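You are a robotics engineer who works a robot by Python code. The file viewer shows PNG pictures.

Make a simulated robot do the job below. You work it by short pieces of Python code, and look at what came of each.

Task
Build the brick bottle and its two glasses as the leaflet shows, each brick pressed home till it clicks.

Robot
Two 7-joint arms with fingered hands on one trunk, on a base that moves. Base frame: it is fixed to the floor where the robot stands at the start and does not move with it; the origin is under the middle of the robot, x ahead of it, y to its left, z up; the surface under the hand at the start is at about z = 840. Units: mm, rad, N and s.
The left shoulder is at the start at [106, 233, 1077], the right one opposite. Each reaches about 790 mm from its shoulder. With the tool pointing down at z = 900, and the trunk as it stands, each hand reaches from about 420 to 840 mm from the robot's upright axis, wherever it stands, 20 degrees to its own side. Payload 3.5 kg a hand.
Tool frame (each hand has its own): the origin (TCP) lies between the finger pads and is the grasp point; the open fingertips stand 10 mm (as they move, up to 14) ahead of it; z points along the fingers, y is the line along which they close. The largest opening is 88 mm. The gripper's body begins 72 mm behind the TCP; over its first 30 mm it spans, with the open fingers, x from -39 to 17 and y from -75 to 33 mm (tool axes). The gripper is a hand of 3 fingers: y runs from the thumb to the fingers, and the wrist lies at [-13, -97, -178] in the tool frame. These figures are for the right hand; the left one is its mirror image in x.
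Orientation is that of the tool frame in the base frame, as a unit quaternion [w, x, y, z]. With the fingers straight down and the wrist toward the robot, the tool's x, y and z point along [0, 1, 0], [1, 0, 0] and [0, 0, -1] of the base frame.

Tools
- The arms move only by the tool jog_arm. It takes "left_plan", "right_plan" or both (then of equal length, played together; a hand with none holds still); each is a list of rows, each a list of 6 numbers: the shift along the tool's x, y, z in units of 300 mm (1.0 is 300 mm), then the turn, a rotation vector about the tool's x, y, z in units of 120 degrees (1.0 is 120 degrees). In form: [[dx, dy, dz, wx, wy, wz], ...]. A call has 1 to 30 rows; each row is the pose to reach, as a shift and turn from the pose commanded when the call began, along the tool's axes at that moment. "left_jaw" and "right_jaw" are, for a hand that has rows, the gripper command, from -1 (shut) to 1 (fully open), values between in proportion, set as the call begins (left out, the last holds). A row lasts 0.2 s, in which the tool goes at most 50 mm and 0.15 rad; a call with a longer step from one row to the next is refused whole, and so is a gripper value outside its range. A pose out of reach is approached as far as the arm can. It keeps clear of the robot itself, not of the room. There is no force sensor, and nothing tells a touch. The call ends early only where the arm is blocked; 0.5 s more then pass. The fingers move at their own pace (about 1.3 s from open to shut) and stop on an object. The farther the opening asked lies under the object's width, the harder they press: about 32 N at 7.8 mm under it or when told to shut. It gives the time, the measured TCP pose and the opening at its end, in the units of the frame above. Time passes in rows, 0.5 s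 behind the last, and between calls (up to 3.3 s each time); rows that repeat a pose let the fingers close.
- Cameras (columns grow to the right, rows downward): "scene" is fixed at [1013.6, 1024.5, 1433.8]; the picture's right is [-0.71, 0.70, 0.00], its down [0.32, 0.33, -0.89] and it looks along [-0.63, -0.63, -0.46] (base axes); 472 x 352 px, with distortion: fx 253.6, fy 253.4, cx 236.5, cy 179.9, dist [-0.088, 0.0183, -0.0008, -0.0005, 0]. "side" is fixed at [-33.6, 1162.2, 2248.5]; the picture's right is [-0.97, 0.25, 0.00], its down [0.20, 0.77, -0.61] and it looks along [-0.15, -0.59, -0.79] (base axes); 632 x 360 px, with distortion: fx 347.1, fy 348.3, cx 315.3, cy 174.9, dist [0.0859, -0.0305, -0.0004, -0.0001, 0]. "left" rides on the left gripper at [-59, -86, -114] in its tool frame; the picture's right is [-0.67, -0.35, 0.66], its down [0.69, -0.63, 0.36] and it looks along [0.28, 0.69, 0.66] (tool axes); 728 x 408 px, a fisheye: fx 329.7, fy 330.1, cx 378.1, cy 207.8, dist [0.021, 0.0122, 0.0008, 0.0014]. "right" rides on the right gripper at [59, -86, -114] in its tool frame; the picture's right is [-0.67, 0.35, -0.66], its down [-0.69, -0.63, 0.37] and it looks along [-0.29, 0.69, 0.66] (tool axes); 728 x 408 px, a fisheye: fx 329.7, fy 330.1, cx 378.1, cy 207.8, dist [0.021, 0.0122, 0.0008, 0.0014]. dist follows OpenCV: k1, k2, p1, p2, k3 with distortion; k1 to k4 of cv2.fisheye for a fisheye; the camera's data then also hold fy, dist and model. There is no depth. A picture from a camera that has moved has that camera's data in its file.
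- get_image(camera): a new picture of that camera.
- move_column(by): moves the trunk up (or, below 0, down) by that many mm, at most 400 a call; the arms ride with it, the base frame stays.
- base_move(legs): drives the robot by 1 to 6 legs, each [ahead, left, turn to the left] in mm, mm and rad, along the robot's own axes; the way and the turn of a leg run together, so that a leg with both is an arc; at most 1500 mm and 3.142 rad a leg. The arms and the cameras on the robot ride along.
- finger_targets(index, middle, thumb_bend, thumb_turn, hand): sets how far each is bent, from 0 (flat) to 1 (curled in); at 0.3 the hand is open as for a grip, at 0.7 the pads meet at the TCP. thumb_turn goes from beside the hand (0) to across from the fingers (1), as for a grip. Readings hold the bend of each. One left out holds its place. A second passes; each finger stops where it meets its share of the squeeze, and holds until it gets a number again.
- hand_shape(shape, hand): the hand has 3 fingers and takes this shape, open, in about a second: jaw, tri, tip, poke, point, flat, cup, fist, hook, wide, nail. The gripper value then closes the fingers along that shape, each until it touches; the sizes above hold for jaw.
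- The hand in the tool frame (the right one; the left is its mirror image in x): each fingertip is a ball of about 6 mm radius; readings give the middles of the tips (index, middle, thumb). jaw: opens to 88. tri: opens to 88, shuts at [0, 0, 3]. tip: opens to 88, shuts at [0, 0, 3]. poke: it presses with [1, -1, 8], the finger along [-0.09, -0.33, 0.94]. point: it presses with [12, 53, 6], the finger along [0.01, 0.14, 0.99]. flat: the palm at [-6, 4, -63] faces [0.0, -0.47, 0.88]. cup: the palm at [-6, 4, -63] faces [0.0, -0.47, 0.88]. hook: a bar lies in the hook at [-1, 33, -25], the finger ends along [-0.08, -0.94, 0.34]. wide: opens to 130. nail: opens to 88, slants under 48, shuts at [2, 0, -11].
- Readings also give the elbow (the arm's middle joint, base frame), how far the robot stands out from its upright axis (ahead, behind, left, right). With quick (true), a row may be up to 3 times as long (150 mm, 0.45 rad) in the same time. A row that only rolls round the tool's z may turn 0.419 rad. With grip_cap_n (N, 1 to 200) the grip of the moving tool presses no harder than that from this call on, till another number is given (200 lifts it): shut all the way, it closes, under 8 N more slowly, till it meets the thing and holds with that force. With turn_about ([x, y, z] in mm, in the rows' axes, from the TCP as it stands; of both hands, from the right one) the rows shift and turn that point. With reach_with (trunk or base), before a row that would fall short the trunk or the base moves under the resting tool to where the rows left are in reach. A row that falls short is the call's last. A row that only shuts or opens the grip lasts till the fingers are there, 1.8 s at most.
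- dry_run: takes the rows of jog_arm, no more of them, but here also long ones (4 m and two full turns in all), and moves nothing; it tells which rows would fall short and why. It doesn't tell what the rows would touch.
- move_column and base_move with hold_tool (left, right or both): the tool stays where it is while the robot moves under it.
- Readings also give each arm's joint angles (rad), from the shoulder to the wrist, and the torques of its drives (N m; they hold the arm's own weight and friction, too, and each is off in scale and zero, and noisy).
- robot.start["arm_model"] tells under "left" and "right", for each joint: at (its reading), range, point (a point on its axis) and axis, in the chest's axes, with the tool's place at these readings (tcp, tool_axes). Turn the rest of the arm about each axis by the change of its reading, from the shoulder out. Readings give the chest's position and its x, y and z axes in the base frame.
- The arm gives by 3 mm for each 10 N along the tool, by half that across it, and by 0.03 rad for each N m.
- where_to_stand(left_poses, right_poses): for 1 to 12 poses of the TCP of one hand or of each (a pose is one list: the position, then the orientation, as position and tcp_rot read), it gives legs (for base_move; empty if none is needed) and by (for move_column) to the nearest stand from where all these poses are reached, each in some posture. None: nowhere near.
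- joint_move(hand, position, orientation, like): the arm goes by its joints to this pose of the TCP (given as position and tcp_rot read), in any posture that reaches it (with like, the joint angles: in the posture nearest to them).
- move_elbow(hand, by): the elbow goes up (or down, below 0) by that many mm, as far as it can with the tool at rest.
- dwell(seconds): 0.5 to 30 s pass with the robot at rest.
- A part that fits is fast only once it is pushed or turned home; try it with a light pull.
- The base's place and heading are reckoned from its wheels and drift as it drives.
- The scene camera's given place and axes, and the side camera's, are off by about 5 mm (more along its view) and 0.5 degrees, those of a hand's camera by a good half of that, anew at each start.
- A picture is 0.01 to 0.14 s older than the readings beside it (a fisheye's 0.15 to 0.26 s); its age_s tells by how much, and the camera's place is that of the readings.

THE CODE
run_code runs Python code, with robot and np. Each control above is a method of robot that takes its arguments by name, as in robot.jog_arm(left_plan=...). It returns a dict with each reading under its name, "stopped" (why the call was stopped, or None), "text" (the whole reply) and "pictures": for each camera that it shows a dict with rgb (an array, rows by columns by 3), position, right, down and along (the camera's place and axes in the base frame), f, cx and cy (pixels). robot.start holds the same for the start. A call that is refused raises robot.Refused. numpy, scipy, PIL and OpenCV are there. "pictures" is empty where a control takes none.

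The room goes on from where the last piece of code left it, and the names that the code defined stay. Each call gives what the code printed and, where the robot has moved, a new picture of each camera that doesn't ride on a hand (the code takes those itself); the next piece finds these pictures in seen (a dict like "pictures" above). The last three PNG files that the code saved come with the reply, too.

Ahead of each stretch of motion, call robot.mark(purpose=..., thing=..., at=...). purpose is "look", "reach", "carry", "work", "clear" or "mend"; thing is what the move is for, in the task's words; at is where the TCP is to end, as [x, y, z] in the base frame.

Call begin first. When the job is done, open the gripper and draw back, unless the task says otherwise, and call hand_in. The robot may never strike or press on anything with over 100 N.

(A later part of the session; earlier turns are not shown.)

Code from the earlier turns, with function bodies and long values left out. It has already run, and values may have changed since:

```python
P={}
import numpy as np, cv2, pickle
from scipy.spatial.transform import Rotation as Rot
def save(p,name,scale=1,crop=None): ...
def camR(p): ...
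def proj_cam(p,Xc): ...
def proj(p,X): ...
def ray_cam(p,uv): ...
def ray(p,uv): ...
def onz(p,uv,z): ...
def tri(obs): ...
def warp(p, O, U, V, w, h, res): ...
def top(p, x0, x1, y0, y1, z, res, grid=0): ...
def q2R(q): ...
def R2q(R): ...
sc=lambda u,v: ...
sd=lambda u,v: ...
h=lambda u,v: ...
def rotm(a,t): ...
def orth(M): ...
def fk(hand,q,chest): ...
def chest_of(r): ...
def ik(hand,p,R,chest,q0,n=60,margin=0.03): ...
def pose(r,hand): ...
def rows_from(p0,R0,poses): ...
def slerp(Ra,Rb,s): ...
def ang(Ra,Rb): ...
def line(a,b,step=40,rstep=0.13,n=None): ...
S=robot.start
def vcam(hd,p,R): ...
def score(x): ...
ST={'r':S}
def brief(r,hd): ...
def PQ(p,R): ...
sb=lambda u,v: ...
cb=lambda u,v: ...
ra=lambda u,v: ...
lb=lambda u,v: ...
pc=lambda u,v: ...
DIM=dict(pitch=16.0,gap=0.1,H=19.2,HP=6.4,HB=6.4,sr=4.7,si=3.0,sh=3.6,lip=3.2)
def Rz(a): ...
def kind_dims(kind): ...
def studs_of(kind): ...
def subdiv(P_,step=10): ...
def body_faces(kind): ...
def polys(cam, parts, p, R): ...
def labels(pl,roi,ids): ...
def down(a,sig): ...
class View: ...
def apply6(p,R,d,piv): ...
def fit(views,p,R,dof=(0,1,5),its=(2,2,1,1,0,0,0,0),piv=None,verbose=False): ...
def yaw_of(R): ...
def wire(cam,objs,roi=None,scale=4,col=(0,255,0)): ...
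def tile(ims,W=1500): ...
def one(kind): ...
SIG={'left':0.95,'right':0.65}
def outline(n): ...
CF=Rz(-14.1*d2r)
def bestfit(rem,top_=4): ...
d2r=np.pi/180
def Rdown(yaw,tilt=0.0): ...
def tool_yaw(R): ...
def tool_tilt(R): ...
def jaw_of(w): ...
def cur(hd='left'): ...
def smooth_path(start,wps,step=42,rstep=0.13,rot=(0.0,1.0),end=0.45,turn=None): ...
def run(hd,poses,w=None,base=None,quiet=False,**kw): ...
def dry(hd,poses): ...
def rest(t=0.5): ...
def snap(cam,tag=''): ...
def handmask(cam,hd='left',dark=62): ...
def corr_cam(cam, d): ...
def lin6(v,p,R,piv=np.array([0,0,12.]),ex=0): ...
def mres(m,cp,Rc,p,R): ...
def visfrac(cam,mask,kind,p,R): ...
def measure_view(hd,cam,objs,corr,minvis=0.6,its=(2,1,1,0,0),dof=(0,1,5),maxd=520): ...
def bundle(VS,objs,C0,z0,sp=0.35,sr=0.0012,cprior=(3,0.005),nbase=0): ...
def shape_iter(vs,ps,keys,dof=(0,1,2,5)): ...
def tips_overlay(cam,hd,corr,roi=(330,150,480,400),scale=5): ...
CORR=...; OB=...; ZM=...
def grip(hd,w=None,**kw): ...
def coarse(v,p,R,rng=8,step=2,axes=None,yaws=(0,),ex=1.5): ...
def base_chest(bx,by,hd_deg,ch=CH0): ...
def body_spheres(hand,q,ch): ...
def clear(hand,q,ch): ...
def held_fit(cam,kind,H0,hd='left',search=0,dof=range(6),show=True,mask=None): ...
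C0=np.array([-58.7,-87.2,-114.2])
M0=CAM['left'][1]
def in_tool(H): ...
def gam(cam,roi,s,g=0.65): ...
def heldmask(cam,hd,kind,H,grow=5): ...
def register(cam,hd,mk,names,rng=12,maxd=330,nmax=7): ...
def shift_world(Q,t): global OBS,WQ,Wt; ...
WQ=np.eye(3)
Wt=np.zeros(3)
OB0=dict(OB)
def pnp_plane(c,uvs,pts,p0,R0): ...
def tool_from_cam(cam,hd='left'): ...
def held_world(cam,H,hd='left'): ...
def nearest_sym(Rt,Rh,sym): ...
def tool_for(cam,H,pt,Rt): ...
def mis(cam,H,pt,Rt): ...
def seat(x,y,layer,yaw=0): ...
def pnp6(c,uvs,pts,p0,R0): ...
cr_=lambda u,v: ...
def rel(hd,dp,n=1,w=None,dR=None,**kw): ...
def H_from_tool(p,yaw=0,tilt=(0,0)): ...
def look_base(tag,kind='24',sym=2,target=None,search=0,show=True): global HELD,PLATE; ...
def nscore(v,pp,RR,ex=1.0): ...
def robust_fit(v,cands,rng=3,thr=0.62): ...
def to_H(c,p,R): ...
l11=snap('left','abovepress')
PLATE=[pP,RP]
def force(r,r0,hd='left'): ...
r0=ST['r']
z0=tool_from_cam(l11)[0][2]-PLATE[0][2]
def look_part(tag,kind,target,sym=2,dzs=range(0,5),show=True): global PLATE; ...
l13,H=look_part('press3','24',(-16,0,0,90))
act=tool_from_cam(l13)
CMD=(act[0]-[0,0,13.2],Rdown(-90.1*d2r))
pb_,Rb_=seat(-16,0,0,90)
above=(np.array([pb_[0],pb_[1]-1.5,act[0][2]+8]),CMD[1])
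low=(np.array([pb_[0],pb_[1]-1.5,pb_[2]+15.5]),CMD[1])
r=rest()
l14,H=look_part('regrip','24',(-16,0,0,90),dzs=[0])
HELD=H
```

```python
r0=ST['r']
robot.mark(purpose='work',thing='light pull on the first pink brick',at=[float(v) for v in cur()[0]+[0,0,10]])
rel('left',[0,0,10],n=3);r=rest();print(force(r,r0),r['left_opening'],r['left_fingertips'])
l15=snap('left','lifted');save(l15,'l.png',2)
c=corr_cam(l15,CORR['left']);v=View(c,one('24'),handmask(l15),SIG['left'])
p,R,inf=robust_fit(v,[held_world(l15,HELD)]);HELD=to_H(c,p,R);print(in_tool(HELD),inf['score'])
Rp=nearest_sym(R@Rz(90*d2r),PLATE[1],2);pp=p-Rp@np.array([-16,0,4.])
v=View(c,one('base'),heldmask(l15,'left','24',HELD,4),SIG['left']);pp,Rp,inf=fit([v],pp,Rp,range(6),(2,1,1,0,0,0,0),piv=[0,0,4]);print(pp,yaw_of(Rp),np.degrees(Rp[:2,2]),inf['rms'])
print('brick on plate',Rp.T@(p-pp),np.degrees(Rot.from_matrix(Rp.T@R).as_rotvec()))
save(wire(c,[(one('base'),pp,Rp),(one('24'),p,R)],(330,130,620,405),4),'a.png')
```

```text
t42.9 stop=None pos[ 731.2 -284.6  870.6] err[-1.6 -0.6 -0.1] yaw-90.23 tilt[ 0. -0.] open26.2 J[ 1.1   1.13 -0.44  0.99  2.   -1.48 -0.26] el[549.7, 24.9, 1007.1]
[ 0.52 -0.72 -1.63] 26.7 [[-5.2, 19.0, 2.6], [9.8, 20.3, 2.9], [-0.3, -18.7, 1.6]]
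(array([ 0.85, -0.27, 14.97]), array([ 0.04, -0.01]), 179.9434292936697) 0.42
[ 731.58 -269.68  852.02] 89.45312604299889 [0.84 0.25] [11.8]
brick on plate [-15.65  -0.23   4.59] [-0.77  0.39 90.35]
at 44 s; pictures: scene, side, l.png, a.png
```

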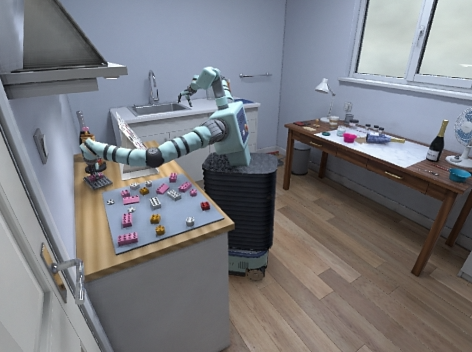

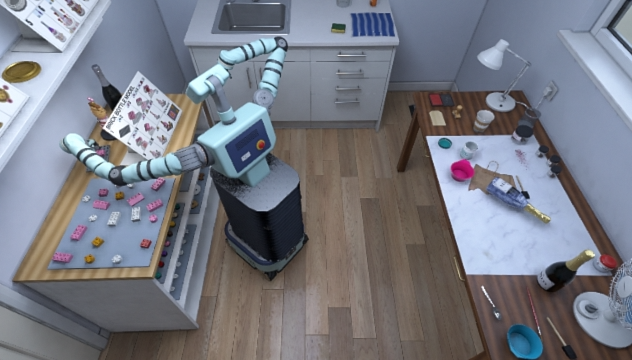

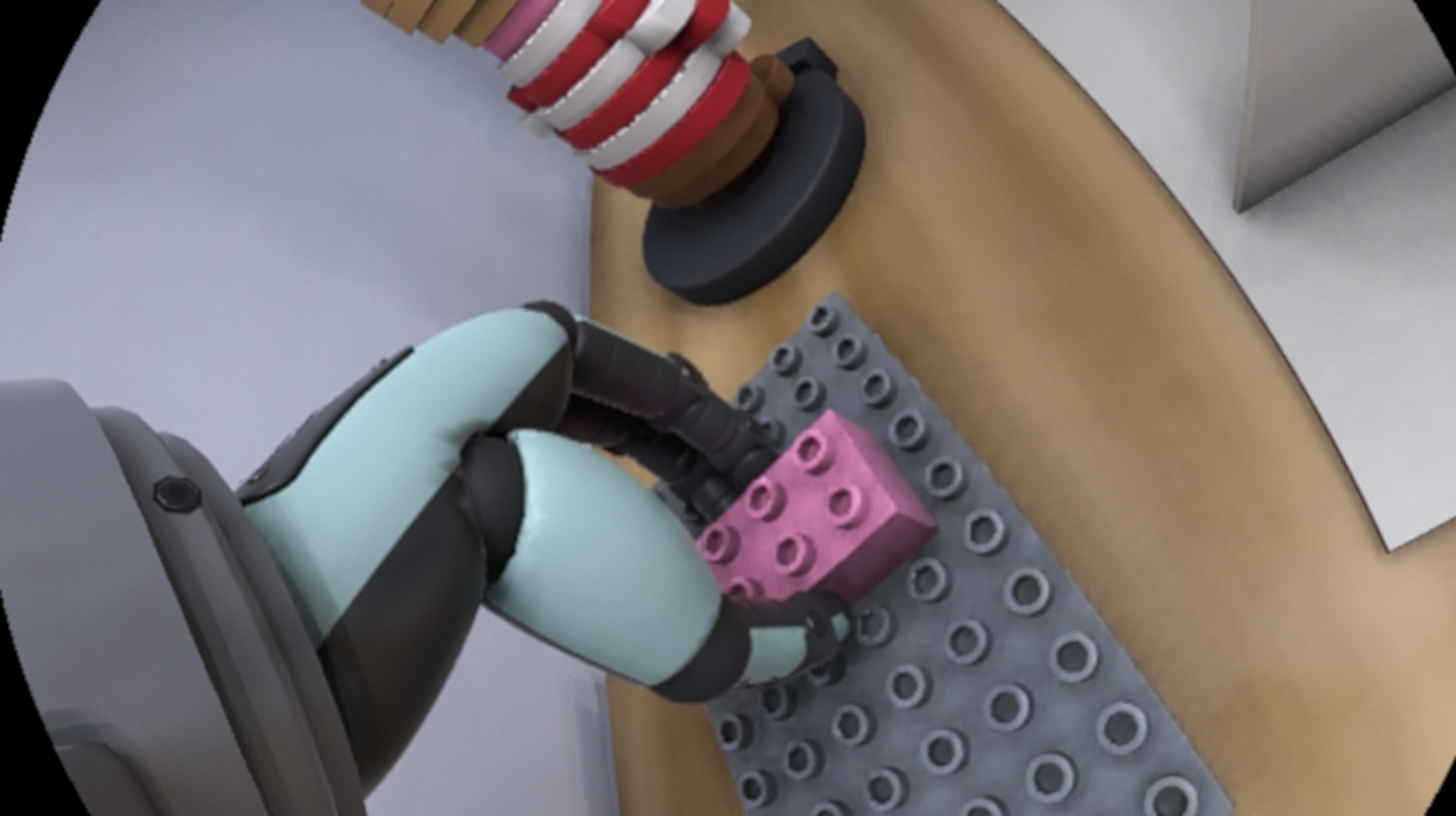

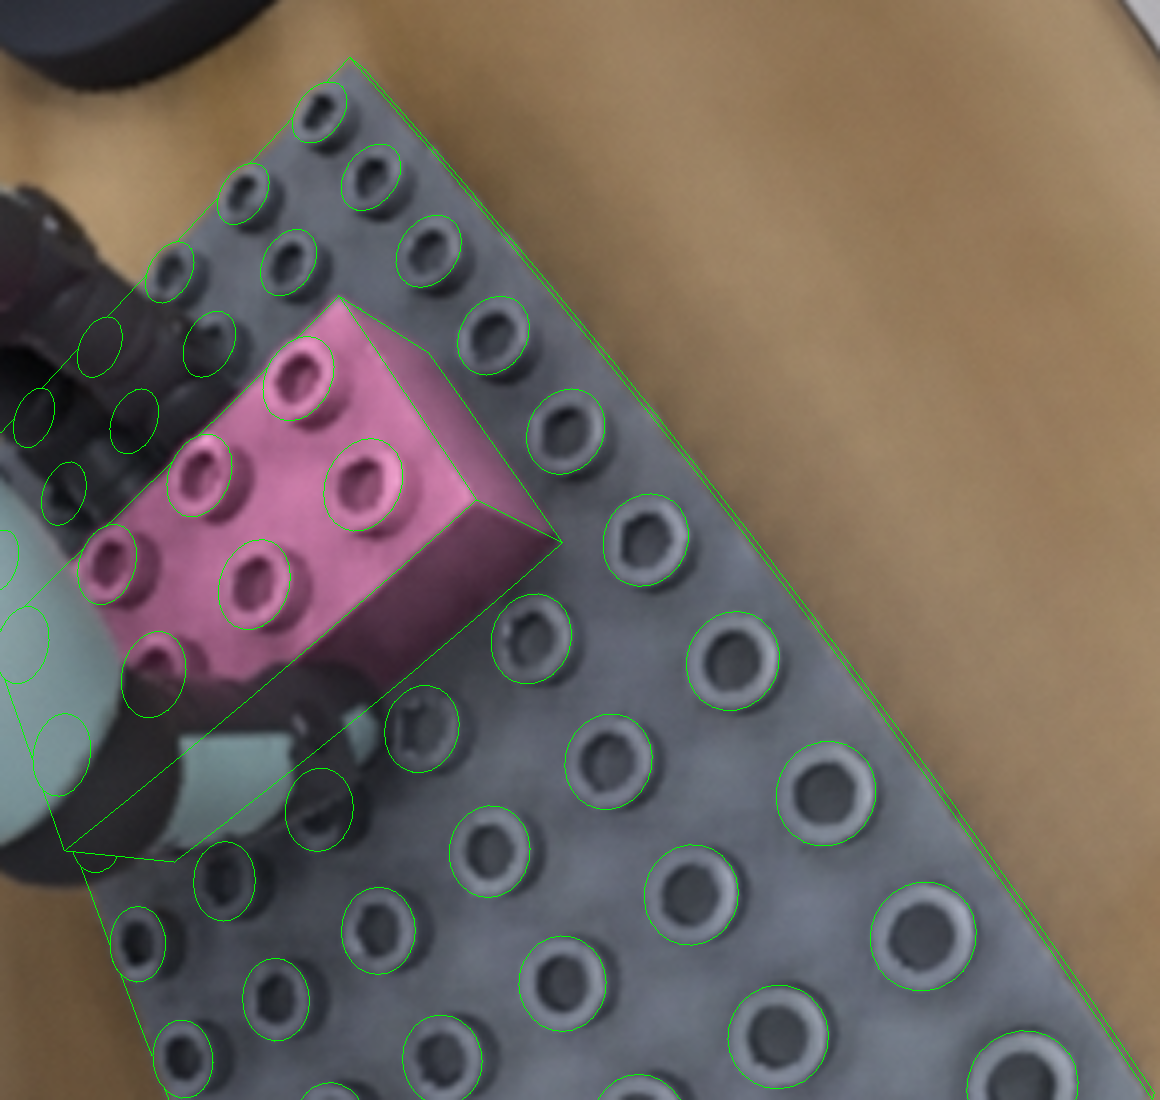

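```python
HPL=to_H(c,pp,Rp)
LAY={n:(OB0[n][1],yaw_of(OB0[n][2])) for n in OB0};print(bestfit('C',6))
bc=np.array([598,252.]);g1=np.array([529,200.6]);g2=np.array([512,262.5])
REQ={'set':[(582,248,867,15)],'b-lo':[(*bc,867,-75)],'b15':[(*bc,930,15)],'b-hi':[(*bc,1030,15),(*bc,1030,-75)],'b-75':[(*bc,975,-75)],'g1':[(*g1,865,-75)],'g2':[(*g2,865,-75)],'g2h':[(*g2,930,-75)]}
for n,ys in dict(B=[23],A=[51],E=[-23],D=[65,-115],F=[0],G=[-15],K=[20,-70],L=[-24,-114],H=[-149],I=[-26],J=[-8],Q=[25,-65,-155],O=[18,-72],T=[41,-48],U=[23,-67],R=[-9],S=[49,-41],M=[4],N=[49,-131]).items():
    REQ[n]=[(*OB0[n][1][:2],863,y) for y in ys]
qs=[np.array(S['left_joint angles']),np.array([0.89,1.25,-0.49,1.8,1.88,-1.31,0.15]),np.array([1.12,1.14,-0.45,0.99,2.01,-1.5,-0.24])]
def reach(ch,t):
    best=None
    for q0 in qs:
        q,e,er=ik('left',np.array(t[:3],float),Rdown(t[3]*d2r),ch,q0,n=60,margin=0.08)
        s=e+300*er
        if best is None or s<best[0]-0.5: best=(s,q)
        if s<1: break
    return best
for bx,by,hd_ in [(0,0,-14),(30,0,-14),(50,-20,-14),(50,30,-14),(30,30,-20),(20,0,-5),(70,-20,-14)]:
    ch=base_chest(bx,by,hd_);out=[];el=[]
    for n,ts in REQ.items():
        rr=[reach(ch,t) for t in ts];k=int(np.argmin([a[0] for a in rr]))
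        if rr[k][0]>1: out.append((n,round(rr[k][0])))
        elif rr[k][1][3]<0.6 or rr[k][1][3]>2.35: el.append((n,round(rr[k][1][3],2)))
    print((bx,by,hd_),'sh',fk('left',qs[0],ch)[2][1][:2],'fail',out,'edge',el)
```

```text
[(np.float64(7.6), -165, array([567., 245.])), (np.float64(7.5), -175, array([573., 236.])), (np.float64(7.2), -170, array([573., 242.])), (np.float64(7.1), -160, array([561., 248.])), (np.float64(5.9), -155, array([564., 254.])), (np.float64(4.6), -150, array([549., 251.]))]
(0, 0, -14) sh [158.63 200.59] fail [('B', 15), ('A', 4)] edge [('E', np.float64(0.41))]
(30, 0, -14) sh [188.63 200.59] fail [('B', 45)] edge [('F', np.float64(2.39)), ('Q', np.float64(2.37))]
(50, -20, -14) sh [208.63 180.59] fail [('B', 82), ('A', 8), ('F', 12)] edge [('L', np.float64(2.39)), ('Q', np.float64(2.41))]
(50, 30, -14) sh [208.63 230.59] fail [('B', 53)] edge [('F', np.float64(2.43)), ('Q', np.float64(2.43))]
(30, 30, -20) sh [208.73 212.91] fail [('B', 59), ('A', 19), ('F', 4)] edge [('L', np.float64(2.41)), ('Q', np.float64(2.43))]
(20, 0, -5) sh [145.3  222.93] fail [('B', 5), ('E', 6)] edge [('D', np.float64(0.44)), ('U', np.float64(0.47))]
(70, -20, -14) sh [228.63 180.59] fail [('B', 103), ('A', 23), ('F', 40)] edge [('set', np.float64(2.36)), ('L', np.float64(2.39)), ('Q', np.float64(2.43))]
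at 44 s; pictures: none, as the robot has not moved
```

```python
s1=P['scene'];s2=P['side'];print('shelf edge',tri([(s1,(127,66)),(s2,(0,172))]) , onz(s2,np.array([[110,2],[60,95],[0,172.]]),1450)@CF)
robot.mark(purpose='carry',thing='base plate with its first brick, to the free patch of the mat',at=[582.,248.,867.])
r=robot.move_column(by=120);ST['r']=r;print(r['text'])
CH1=chest_of(r);hd0=r['robot x, y, heading'];Q=Rz(-hd0[2]);CH1=(Q@(CH1[0]-[hd0[0],hd0[1],0]),Q@CH1[1]);print(CH1)
for bx,by,hd_ in [(50,0,-14),(70,0,-14),(80,30,-14),(70,-20,-14),(85,-10,-14),(50,20,-20)]:
    ch=base_chest(bx,by,hd_,CH1);out=[];el=[]
    for n,ts in REQ.items():
        rr=[reach(ch,t) for t in ts];k=int(np.argmin([a[0] for a in rr]))
        if rr[k][0]>1: out.append((n,round(rr[k][0])))
        elif rr[k][1][3]<0.6 or rr[k][1][3]>2.35: el.append((n,round(float(rr[k][1][3]),2)))
    print((bx,by,hd_),'sh',fk('left',qs[0],ch)[2][1],'fail',out,'edge',el)
```

```text
shelf edge (array([ 706.34,  289.5 , 1402.62]), [0.21954306120050776, 0.23384354237132454]) [[ 587.94 -462.72 1450.  ]
 [ 541.73  161.77 1450.  ]
 [ 561.69  490.54 1450.  ]]
clock: 45.7
left_position: [732.0, -286.1, 989.8]
left_tcp_rot: [-0.003, 1.0, 0.001, -0.001]
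left_opening: 26.7
left_shape: jaw
left_bend: [0.58, 0.58, 0.58, 1.0]
left_fingertips: [[-4.3, 19.0, 3.1], [8.9, 19.8, 3.2], [0.5, -19.7, 2.2]]
left_joint angles: [1.215, 0.82, -0.222, 0.456, 1.682, -1.566, -0.501]
left_joint torques: [14.9, 8.75, 2.19, 3.9, 0.35, 0.21, 0.02]
left_elbow: [504.8, -30.9, 1154.6]
right_position: [20.1, -491.1, 1219.0]
right_tcp_rot: [0.133, 0.976, 0.148, -0.088]
right_opening: 87.8
right_shape: jaw
right_bend: [0.3, 0.3, 0.3, 0.97]
right_fingertips: [[5.2, 49.4, 2.0], [-8.6, 50.1, 3.1], [0.3, -50.2, 1.0]]
right_joint angles: [2.114, 1.513, -1.414, 2.358, -2.583, 2.149, -2.454]
right_joint torques: [8.65, -0.62, 4.13, -2.55, -0.34, -0.03, 0.16]
right_elbow: [-281.6, -418.0, 1355.1]
trunk travel left (down, up): [-269.0, 185.0]
robot x, y, heading: [3.3, 1.1, -0.961]
stands out: [705.0, 249.0, 556.0, 537.0]
chest position: [1.5, -0.7, 1191.0]
chest axes: [[0.5695, -0.8164, -0.0963], [0.8202, 0.5721, -0.0003], [0.0553, -0.0789, 0.9953]]
(array([   0.44,   -2.51, 1191.  ]), array([[ 1. ,  0. ,  0.1],
       [-0. ,  1. ,  0. ],
       [-0.1, -0. ,  1. ]]))
(50, 0, -14) sh [ 161.82  209.12 1209.91] fail [('A', 77), ('E', 25)] edge [('D', 0.35), ('U', 0.43)]
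(70, 0, -14) sh [ 181.82  209.12 1209.91] fail [('A', 77)] edge [('B', 2.36), ('E', 0.5)]
(80, 30, -14) sh [ 191.82  239.12 1209.91] fail [('A', 43)] edge []
(70, -20, -14) sh [ 181.82  189.12 1209.91] fail [('A', 95)] edge [('B', 2.4), ('E', 0.39), ('Q', 2.43)]
(85, -10, -14) sh [ 196.82  199.12 1209.91] fail [('A', 72)] edge [('B', 2.42)]
(50, 20, -20) sh [ 183.06  216.29 1209.91] fail [('A', 99)] edge [('E', 0.56)]
at 46 s; pictures: scene, side
```

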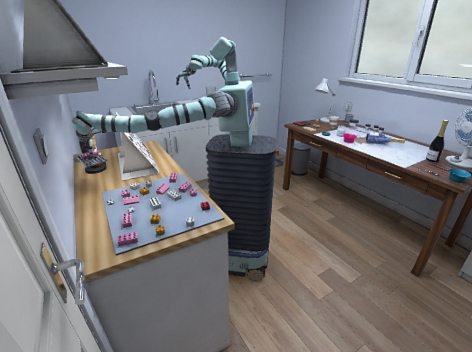

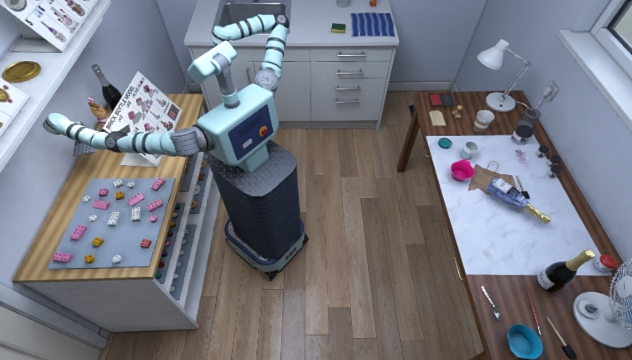

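```python
r=robot.base_move(legs=[[0,0,40.3*d2r],[67,53,0]]);ST['r']=r;print(r['text'])
rest();l16=snap('left','carryplate');save(l16,'l.png',2)
```

```text
clock: 49.4
left_position: [819.5, 310.9, 989.7]
left_tcp_rot: [-0.002, 0.934, 0.357, -0.002]
left_opening: 26.1
left_shape: jaw
left_bend: [0.58, 0.58, 0.58, 1.0]
left_fingertips: [[-5.0, 19.2, 3.0], [8.9, 19.8, 3.2], [0.5, -19.7, 2.2]]
left_joint angles: [1.21, 0.824, -0.22, 0.466, 1.686, -1.569, -0.494]
left_joint torques: [14.95, 8.58, 2.99, 3.74, 0.39, 0.28, 0.03]
left_elbow: [473.4, 351.1, 1156.9]
right_position: [423.1, -316.9, 1220.1]
right_tcp_rot: [0.156, 0.859, 0.487, -0.036]
right_opening: 87.8
right_shape: jaw
right_bend: [0.3, 0.3, 0.3, 0.97]
right_fingertips: [[5.2, 49.4, 2.0], [-8.6, 50.1, 3.1], [0.3, -50.2, 1.0]]
right_joint angles: [2.119, 1.513, -1.412, 2.361, -2.581, 2.154, -2.456]
right_joint torques: [8.03, -0.26, 4.01, -2.56, -0.4, -0.06, 0.12]
right_elbow: [147.7, -463.3, 1354.3]
trunk travel left (down, up): [-268.0, 186.0]
robot x, y, heading: [82.5, 34.2, -0.234]
stands out: [706.0, 253.0, 558.0, 535.0]
chest position: [85.3, 36.8, 1192.2]
chest axes: [[0.968, -0.2308, -0.098], [0.2318, 0.9728, -0.0017], [0.0957, -0.0211, 0.9952]]
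at 50 s; pictures: scene, side, l.png
```

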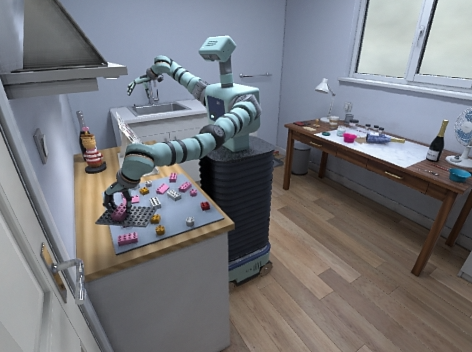

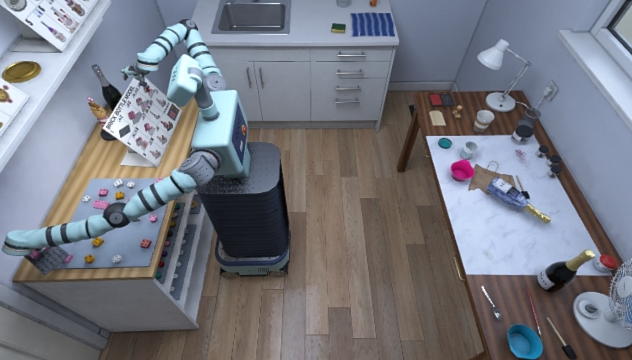

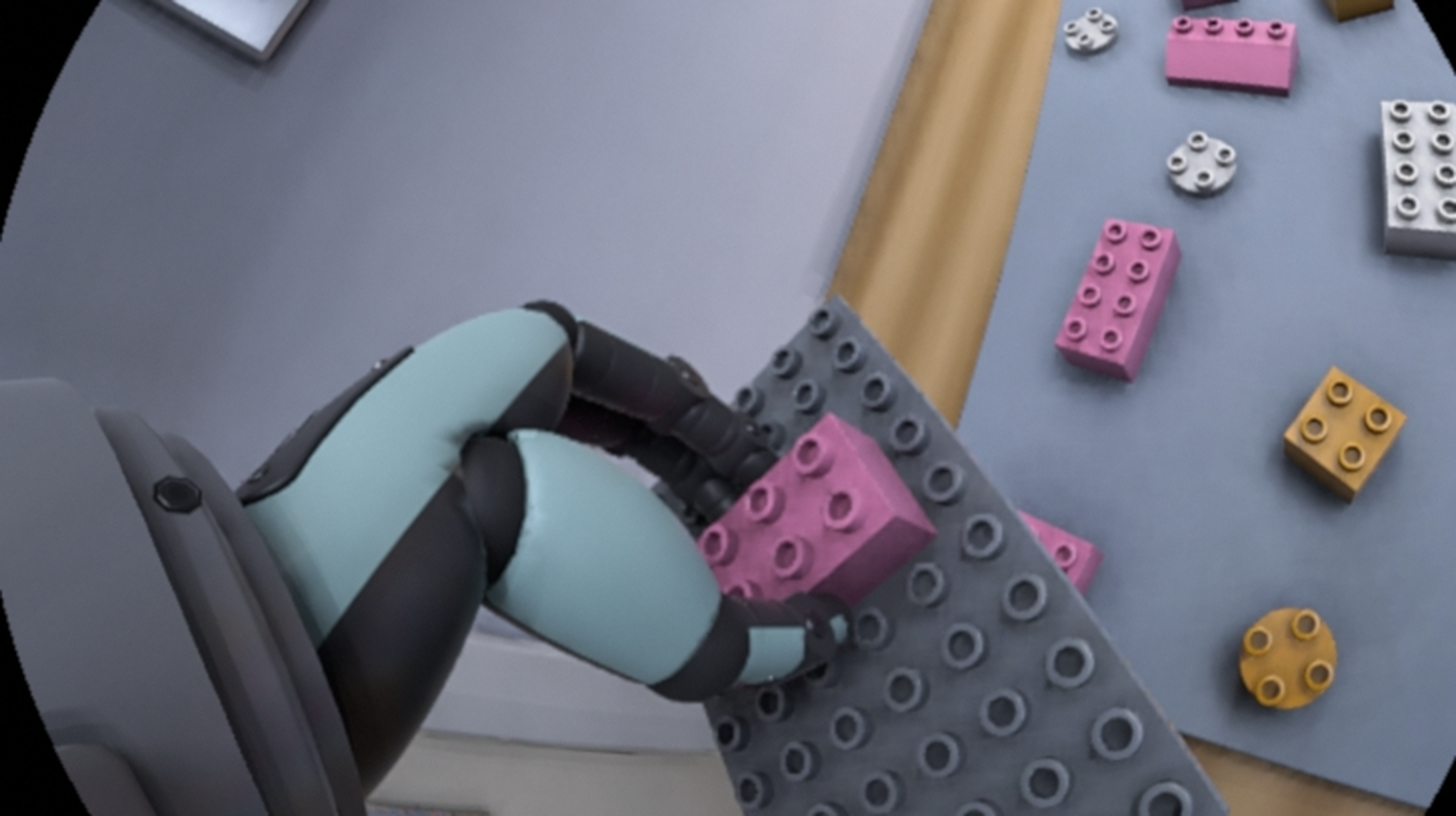

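```python
shift_world(WQ.T,-WQ.T@Wt)
mk=heldmask(l16,'left','base',HPL)*heldmask(l16,'left','24',HELD)
Q,t=register(l16,'left',mk,list(OB),rng=15,maxd=400);shift_world(Q,t)
c=corr_cam(l16,CORR['left']);v=View(c,one('base'),heldmask(l16,'left','24',HELD,5),SIG['left'])
pp,Rp,inf=fit([v],*held_world(l16,HPL),range(6),(2,1,1,0,0,0,0),piv=[0,0,4]);HPL=to_H(c,pp,Rp);print(in_tool(HPL),inf['rms'])
PT=(WQ@np.array([568,243.5,ZM])+Wt,WQ@Rz(194*d2r))
tgt=tool_for(l16,HPL,PT[0]+[0,0,36],PT[1]);print(tgt[0],tool_yaw(tgt[1]),tool_tilt(tgt[1]))
base=tool_from_cam(l16)
path=smooth_path(base,[tgt[0]+[20,5,50],tgt],step=32,rstep=0.1,rot=(0,0.85));print(len(path),dry('left',path))
run('left',path,base=base);rest()
l17=snap('left','overpatch');save(l17,'l.png',2)
```

```text
register ['N', 'D', 'O', 'I', 'T'] turn -0.09 shift at them [-0.64 -1.89  0.  ] resid [0.66 0.48 1.03 1.73 0.55]
(array([  1.75, -15.88,  19.9 ]), array([-0.07, -0.31]), -89.35883992570687) [11.7]
[583.36 244.18 903.1 ] 14.5535434865815 [-0.29 -0.15]
14 every row is in reach
t53.9 stop=None pos[580.  244.9 902.5] err[-3.36  0.72 -0.6 ] yaw14.22 tilt[-0.46 -0.22] open26.1 J[ 0.39  1.04 -0.44  2.18  1.1  -1.93  1.92] el[333.6, 476.7, 1043.7]
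at 54 s; pictures: scene, side, l.png
```

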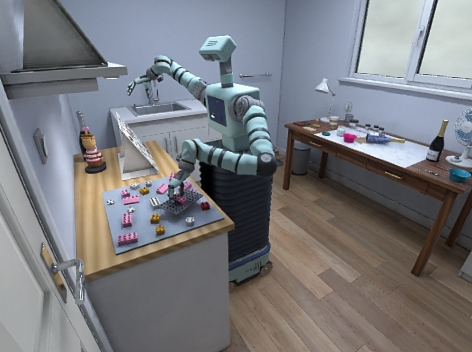

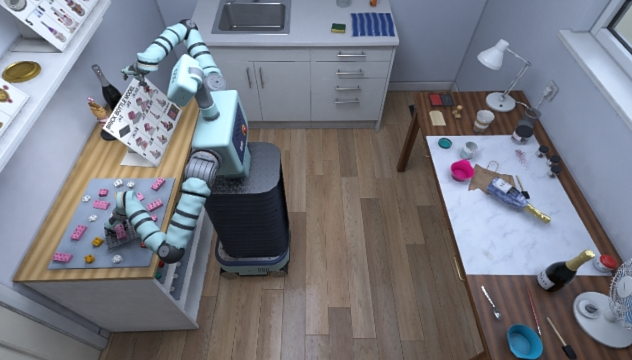

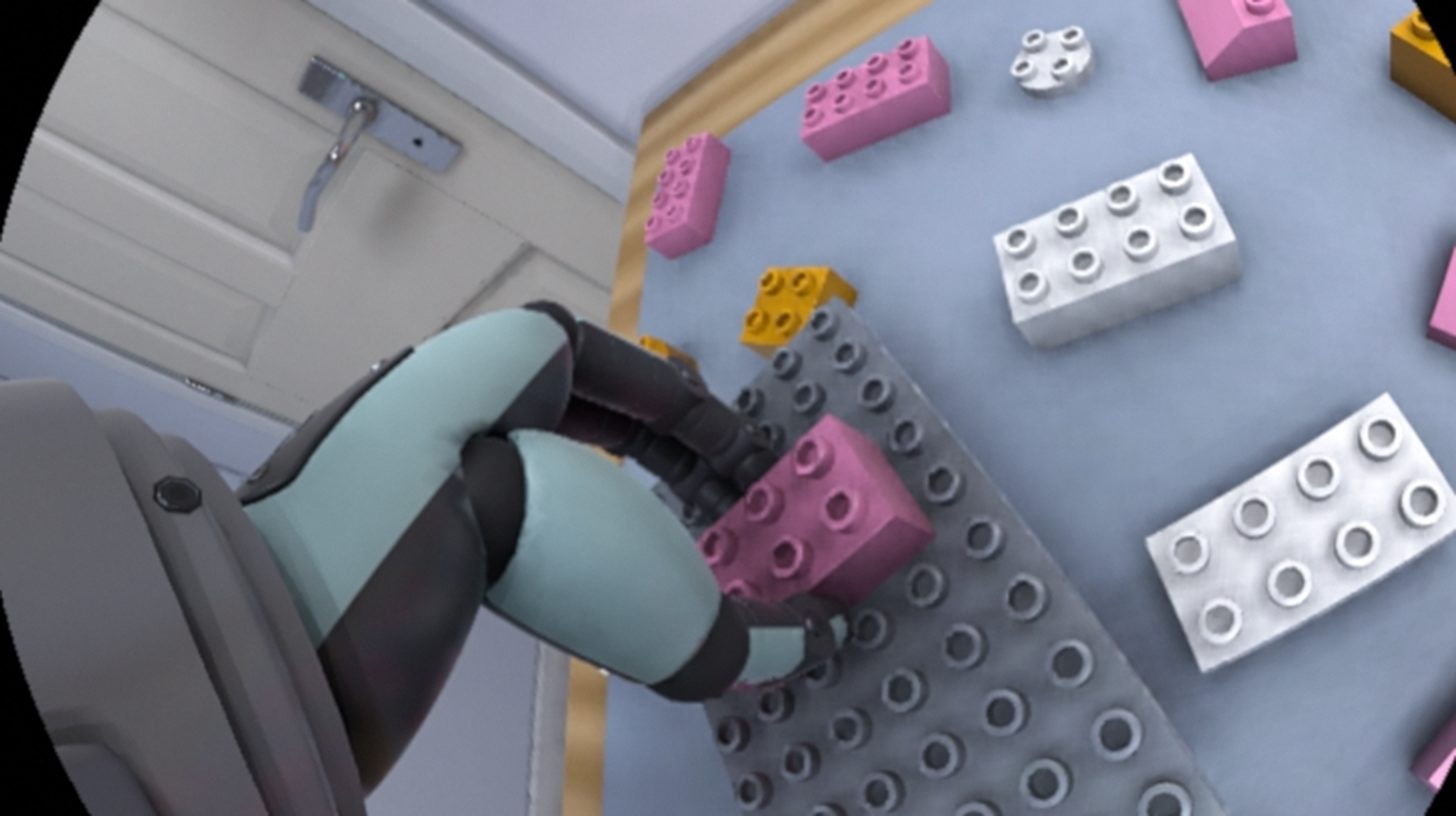

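```python
mk=heldmask(l17,'left','base',HPL)*heldmask(l17,'left','24',HELD)
c=corr_cam(l17,CORR['left'])
zs=[]
for n in 'FG':
    v=View(c,OB[n][0],mk,SIG['left']);p,R=coarse(v,*OB[n][1:],4,2);p,R,inf=fit([v],p,R,(0,1,5),(1,1,0));p,R,inf=fit([v],p,R,(0,1,2,5),(0,0,0,0,0));print(n,p,p-OB[n][1],yaw_of(R),inf['rms']);zs.append(p[2])
Q,t=register(l17,'left',mk,list(OB),rng=6,maxd=400);shift_world(Q,t)
v=View(c,one('base'),heldmask(l17,'left','24',HELD,5),SIG['left'])
pp,Rp,inf=fit([v],*held_world(l17,HPL),range(6),(1,1,0,0,0,0),piv=[0,0,4]);HPL=to_H(c,pp,Rp);print(pp,yaw_of(Rp),np.degrees(Rp[:2,2]),inf['rms'])
PT=(WQ@np.array([568,243.5,ZM])+Wt,WQ@Rz(194*d2r));print(PT[0],yaw_of(PT[1]))
def margins(p,R):
    out={}
    for n in OB:
        LAY[n]=(OB[n][1],yaw_of(OB[n][2]));d=np.abs((outline(n)-p[:2])@R[:2,:2])-[80,48];m=(np.linalg.norm(np.maximum(d,0),axis=-1)+np.minimum(d.max(-1),0)).min()
        if m<45: out[n]=round(float(m),1)
    return out
print(margins(*PT),margins(pp,Rp))
save(wire(c,[OB[n] for n in 'FGNDTE']+[(one('base'),pp,Rp)],(300,0,728,408),3),'a.png')
```

```text
F [541.71 144.06 847.01] [ 2.35  1.8  -0.27] 89.75435450390073 [19.0]
G [633.16 144.34 847.16] [ 2.45  1.94 -0.12] 75.01345241995082 [14.4]
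register ['F', 'G', 'D', 'E', 'T'] turn 0.02 shift at them [2.37 1.86 0.  ] resid [0.09 0.13 0.14 0.21 0.2 ]
[565.86 244.58 882.94] -166.1659056688212 [-0.04  0.32] [13.1]
[569.8  243.65 847.28] -166.0662322487631
{'B': 38.8, 'F': 6.9, 'G': 28.0, 'L': 8.8, 'N': 13.1, 'Q': 16.1, 'S': 32.9} {'B': 38.2, 'F': 8.9, 'G': 29.8, 'L': 6.8, 'N': 16.7, 'Q': 12.5, 'S': 31.2}
at 54 s; pictures: a.png
```

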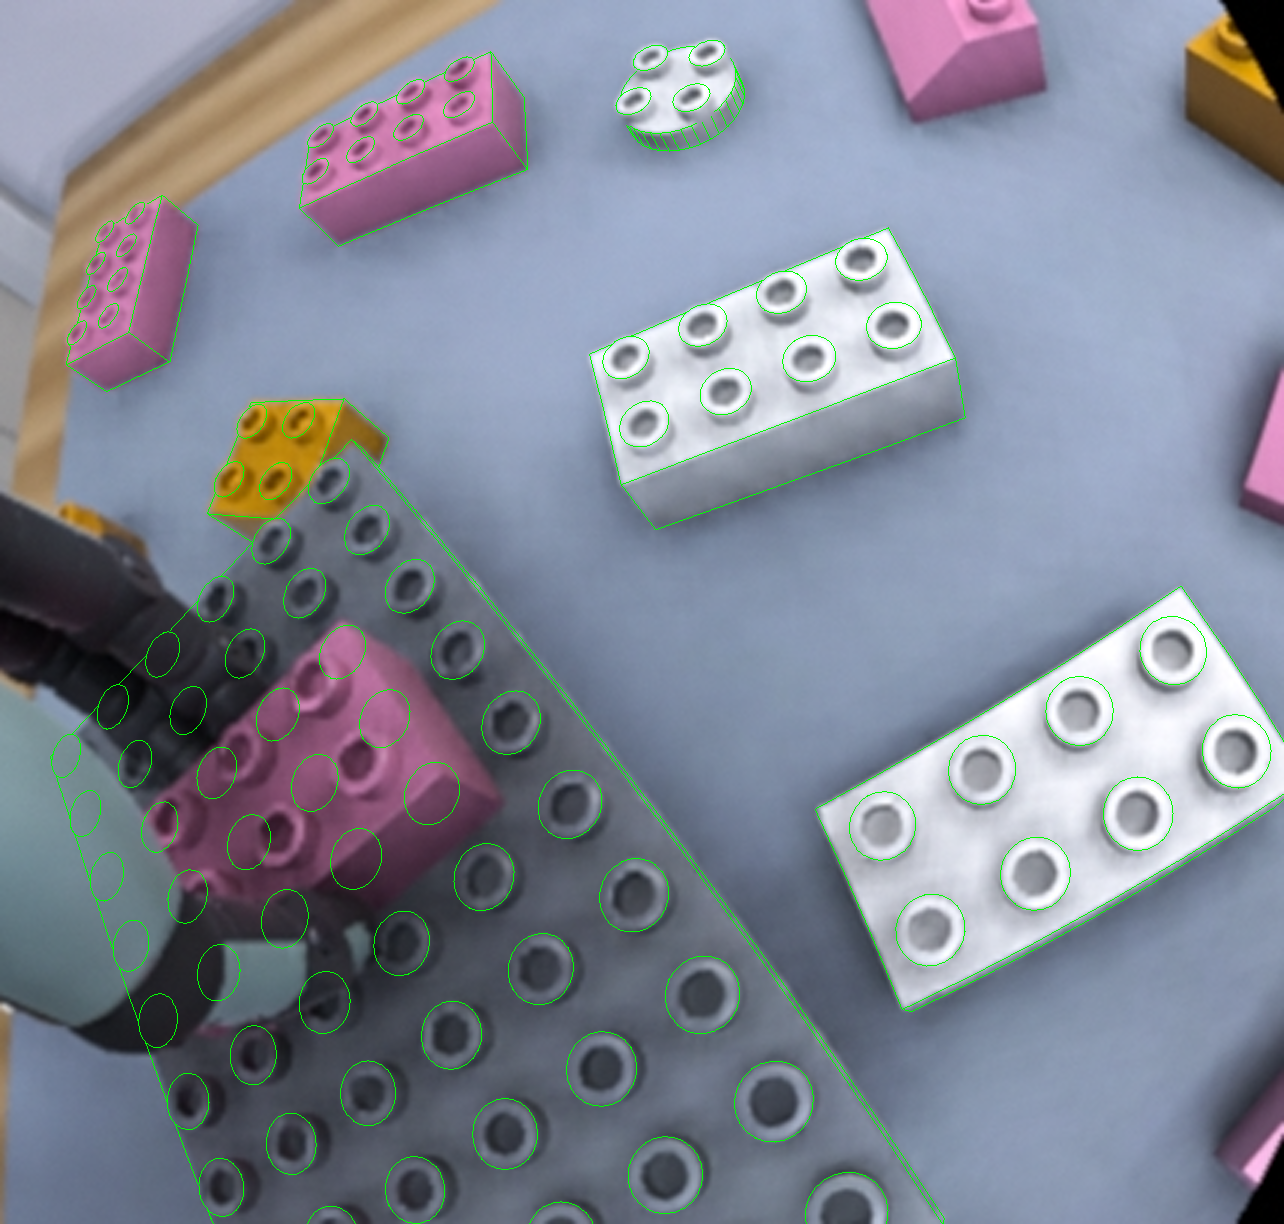

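```python
lib11 = r'''
def compose(a,base,t):
    # apply the relative move base->t to pose a
    return a[0]+a[1]@(base[1].T@(t[0]-base[0])),a[1]@(base[1].T@t[1])
def blend(gain=0.3,meas=None):
    global CMD
    p,R=cur() if meas is None else meas
    CMD=(CMD[0]+gain*(p-CMD[0]),slerp(CMD[1],R,gain*0.7))
def go(poses,w=None,base=None,free=True,**kw):
    global CMD
    b=CMD if base is None else base
    r=run('left',poses,w=w,base=b,**kw);CMD=compose(CMD,b,poses[-1])
    if r['stopped'] or any(k for k in r if 'short' in k): print('!!',r['stopped'],[l for l in r['text'].split('\n') if 'short' in l or 'block' in l]);CMD=cur()
    elif free: blend()
    return r
def dryc(poses):
    r=robot.dry_run(left_plan=rows_from(*CMD,poses));return r['text'].split('\n')[0]
def mark(purpose,thing,p): robot.mark(purpose=purpose,thing=thing,at=[round(float(v),1) for v in p])
'''
open('lib11.py','w').write(lib11); exec(lib11)
base=tool_from_cam(l17);CMD=(0.5*(base[0]+cur()[0]),slerp(base[1],cur()[1],0.5))
PT=(np.array([567,244.3,847.0]),Rz(194*d2r))
path=[tool_for(l17,HPL,PT[0]+[0,0,dz],PT[1]) for dz in (24,12,5,1.5,-0.3)]
go(path,base=base)
PLATE=list(PT)
pB,RB=OB['B'][1:];yB=yaw_of(RB)
GZ=15.8
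over=(pB+[0,0,GZ+38],Rdown(yB*d2r))
path=[CMD,CMD]+smooth_path(CMD,[CMD[0]+[0,0,62],over],step=40,rot=(0.3,0.9));print(dryc(path))
mark('reach','second pink 2x4 brick',pB+[0,0,GZ])
go(path,w=78);rest()
l18=snap('left','overB');save(l18,'l.png',2)
```

```text
t55.9 stop=None pos[582.7 245.4 868.9] err[-0.37 -0.84  2.17] yaw14.79 tilt[-0.4  0.6] open24.6 J[ 0.36  1.   -0.5   2.12  0.97 -1.85  1.88] el[327.3, 470.0, 1031.3]
every row is in reach
t59.9 stop=None pos[464.9 113.9 902.9] err[ 1.3  -1.68  1.82] yaw23.41 tilt[0.13 0.19] open76.8 J[ 0.14 -0.03 -0.45  2.35  0.45 -2.64  1.84] el[207.5, 229.0, 888.3]
at 60 s; pictures: scene, side, l.png
```

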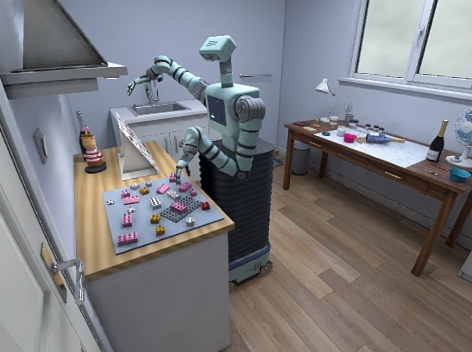

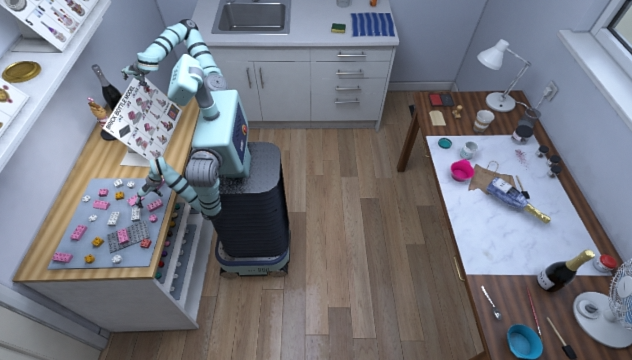

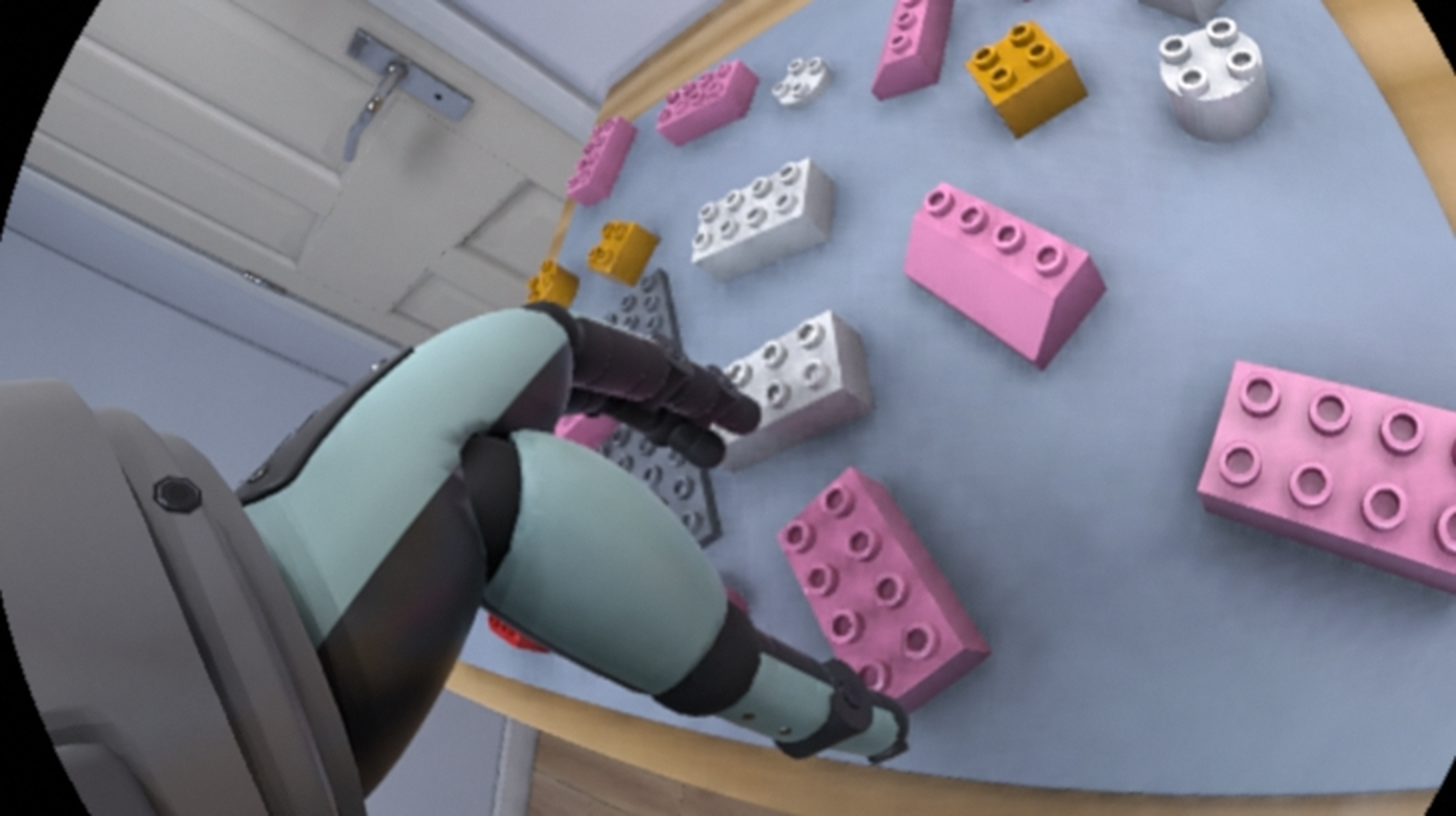

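```python
lib12 = r'''
def see_loose(l,n,rng=4,zfree=True):
    c=corr_cam(l,CORR['left']);v=View(c,OB[n][0],handmask(l),SIG['left'])
    p,R=coarse(v,*OB[n][1:],rng,2);p,R,inf=fit([v],p,R,(0,1,5),(1,1,0,0))
    if zfree: p,R,inf=fit([v],p,R,(0,1,2,5),(0,0,0,0,0))
    print(n,'seen at',p,round(yaw_of(R),1),'diff',p-OB[n][1],'score',round(float(nscore(v,p,R,0)),2));return p,R
def see_held(l,kind,cands,rng=3):
    c=corr_cam(l,CORR['left']);v=View(c,one(kind),handmask(l),SIG['left'])
    p,R,inf=robust_fit(v,cands,rng);H=to_H(c,p,R);a=in_tool(H)
    print('held',a[0],'tilt',a[1],'yaw',round(a[2],1),'score',inf['score'],'open',l['read']['left_opening']);return H
def show(l,objs,name='a.png',roi=(320,160,540,400),s=3):
    c=corr_cam(l,CORR['left']);save(np.hstack([gam(l,roi,s,0.65),wire(c,objs,roi,s)]),name)
'''
open('lib12.py','w').write(lib12); exec(lib12)
p,R=see_loose(l18,'B');base=tool_from_cam(l18)
tgt=(p+[0,0,GZ],Rdown(yaw_of(R)*d2r))
path=smooth_path(base,[tgt],step=20,end=0.4);print(len(path))
go(path,base=base)
r=grip('left',w=55);r=rest();print(r['left_opening'],r['left_fingertips'],r['left_elbow'])
l19=snap('left','gripB');HELD=see_held(l19,'24',[(p,R)]);show(l19,[(one('24'),*held_world(l19,HELD))])
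```

```text
B seen at [464.07 115.45 846.57] 23.1 diff [ 0.47 -0.13 -0.71] score 0.41
3
t61.4 stop=None pos[461.1 113.5 861.8] err[-2.97 -1.95 -0.57] yaw22.84 tilt[ 0.13 -0.22] open76.8 J[ 0.1   0.12 -0.53  2.29  0.45 -2.48  1.92] el[206.7, 275.2, 890.2]
t 62.7 open 51.4 tips [[-4.5, 32.3, 3.1], [9.4, 33.6, 2.6], [0.7, -32.7, 2.0]] bend [0.46, 0.46, 0.48, 1.0] pos [461.0, 112.9, 863.0] None
54.2 [[-4.5, 32.3, 3.1], [9.4, 33.6, 2.6], [0.0, -34.5, 1.8]] [207.0, 270.9, 892.3]
held [ 1.41 -1.01 16.08] tilt [-1.24  0.56] yaw 90.2 score 0.55 open 54.2
at 63 s; pictures: scene, side, a.png
```

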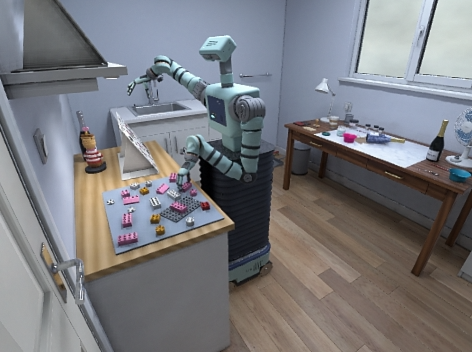

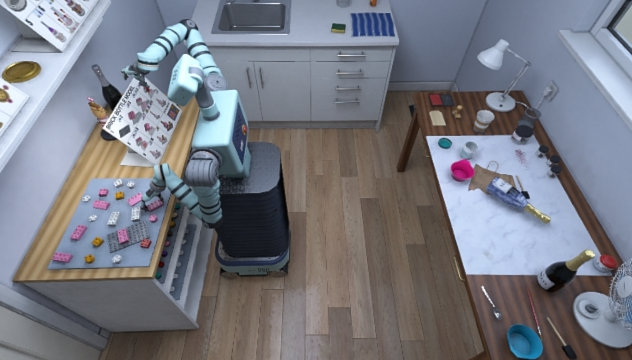

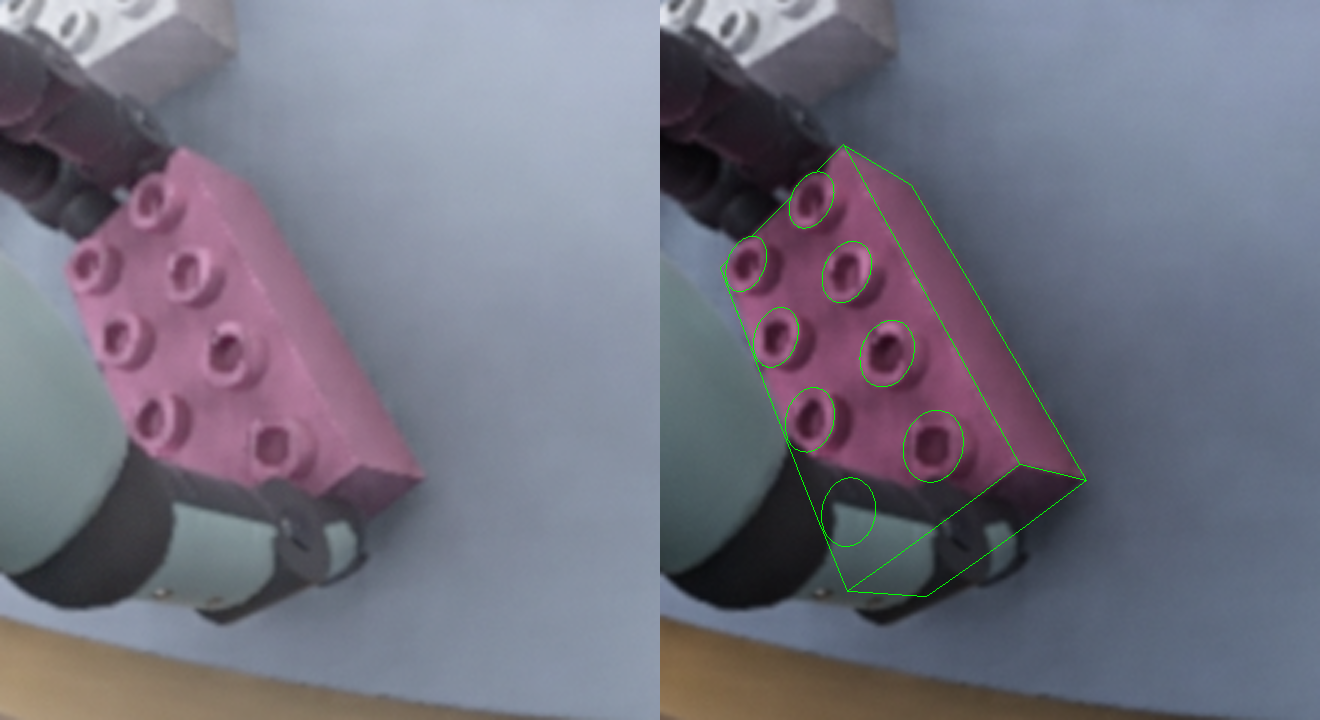

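```python
lib13 = r'''
def zl(layer): return DIM['HB']+0.25+19.2*layer
def seat(x,y,z,yaw=0): return PLATE[0]+PLATE[1]@np.array([x,y,z]),PLATE[1]@Rz(yaw*d2r)
def see_model(l,mk,rng=3,dof=(0,1,2,5),parts=None):
    global PLATE
    c=corr_cam(l,CORR['left']);v=View(c,parts or PARTS,mk,SIG['left']);p,R=PLATE
    topz=max(a[2][2] for a in (parts or PARTS));piv=[-20,0,topz*0.6+4]
    if rng:
        e3=p+[0,0,piv[2]]-c['position'];e3/=np.linalg.norm(e3);e1=np.cross(e3,[0,0,1.]);e1/=np.linalg.norm(e1);e2=np.cross(e3,e1)
        p,R=coarse(v,p,R,rng,1.5,axes=[e1,e2],ex=1.0)
    p,R,inf=fit([v],p,R,(0,1,2,5),(1,1,0,0),piv=piv);p,R,inf=fit([v],p,R,dof,(0,0,0),piv=piv)
    print('model',p,round(yaw_of(R),2),'tilt',np.degrees(R[:2,2]),'moved',p-PLATE[0],'score',round(float(nscore(v,p,R,0)),2));PLATE=[p,R]
def look_place(tag,kind,tg,sym,cands=None,rng=3,pic=True):
    global HELD
    l=snap('left',tag);c0=[held_world(l,HELD)]
    if cands is not None:
        pt,Rt=seat(*tg);Rt=nearest_sym(Rt,c0[0][1],sym);c0+=[(pt+[0,0,dz],Rt) for dz in cands]
    HELD=see_held(l,kind,c0,rng)
    see_model(l,heldmask(l,'left',kind,HELD,3))
    pt,Rt=seat(*tg);Rt=nearest_sym(Rt,held_world(l,HELD)[1],sym);m=mis(l,HELD,pt,Rt)
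    print('MIS (plate axes)',PLATE[1].T@Rt@m[0],'rot',PLATE[1].T@Rt@m[1])
    if pic: show(l,[(PARTS,*PLATE),(one(kind),*held_world(l,HELD))])
    return l,pt,Rt
def tool_goal(H,pt,Rt):
    d=CORR['left'];Mc=M0@Rot.from_rotvec(d[3:]).as_matrix();p=C0+M0@d[:3]+Mc@H[0];R=Mc@H[1]
    Rg=Rt@R.T;return pt-Rg@p,Rg
def goal_for_yaw(H,pt,Rt,sym,yaw):
    c=[(abs((tool_yaw(tool_goal(H,pt,Rt@Rz(k*2*np.pi/sym))[1])-yaw+180)%360-180),k) for k in range(sym)]
    return tool_goal(H,pt,Rt@Rz(min(c)[1]*2*np.pi/sym))
'''
open('lib13.py','w').write(lib13); exec(lib13)
PARTS=[('base','base',(0,0,0),0.0),('pink90','24',(-16,0,zl(0)),np.pi/2)]
del OB['B'];TG=(-48,0,zl(0),90)
pt,Rt=seat(*TG);hov=goal_for_yaw(HELD,pt+PLATE[1]@np.array([-3,0,28]),Rt,2,-76);print(hov[0],tool_yaw(hov[1]),tool_tilt(hov[1]))
path=smooth_path(CMD,[CMD[0]+[0,0,75],hov[0]+[0,0,40],hov],step=40,rot=(0.12,0.88));print(len(path),dryc(path))
mark('carry','second pink 2x4 brick to the base plate',hov[0]-[0,0,28])
go(path);rest()
l,pt,Rt=look_place('hov1','24',TG,2)
```

```text
[615.66 255.55 895.36] -75.75992378883906 [-1.06 -0.85]
16 every row is in reach
t66.9 stop=None pos[616.3 256.8 895.1] err[ 0.64  1.25 -0.26] yaw-75.75 tilt[-0.95 -0.7 ] open52.8 J[ 0.42  0.64  0.19  1.6   1.88 -2.06 -0.24] el[339.4, 395.3, 975.7]
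held [ 0.91 -1.76 17.12] tilt [2.33 0.96] yaw 89.9 score 0.49 open 52.8
model [566.74 243.94 849.4 ] -167.59 tilt [0. 0.] moved [-0.26 -0.36  2.4 ] score 0.44
MIS (plate axes) [-2.42 -1.79 24.6 ] rot [-0.45 -3.42  2.24]
at 67 s; pictures: scene, side, a.png
```

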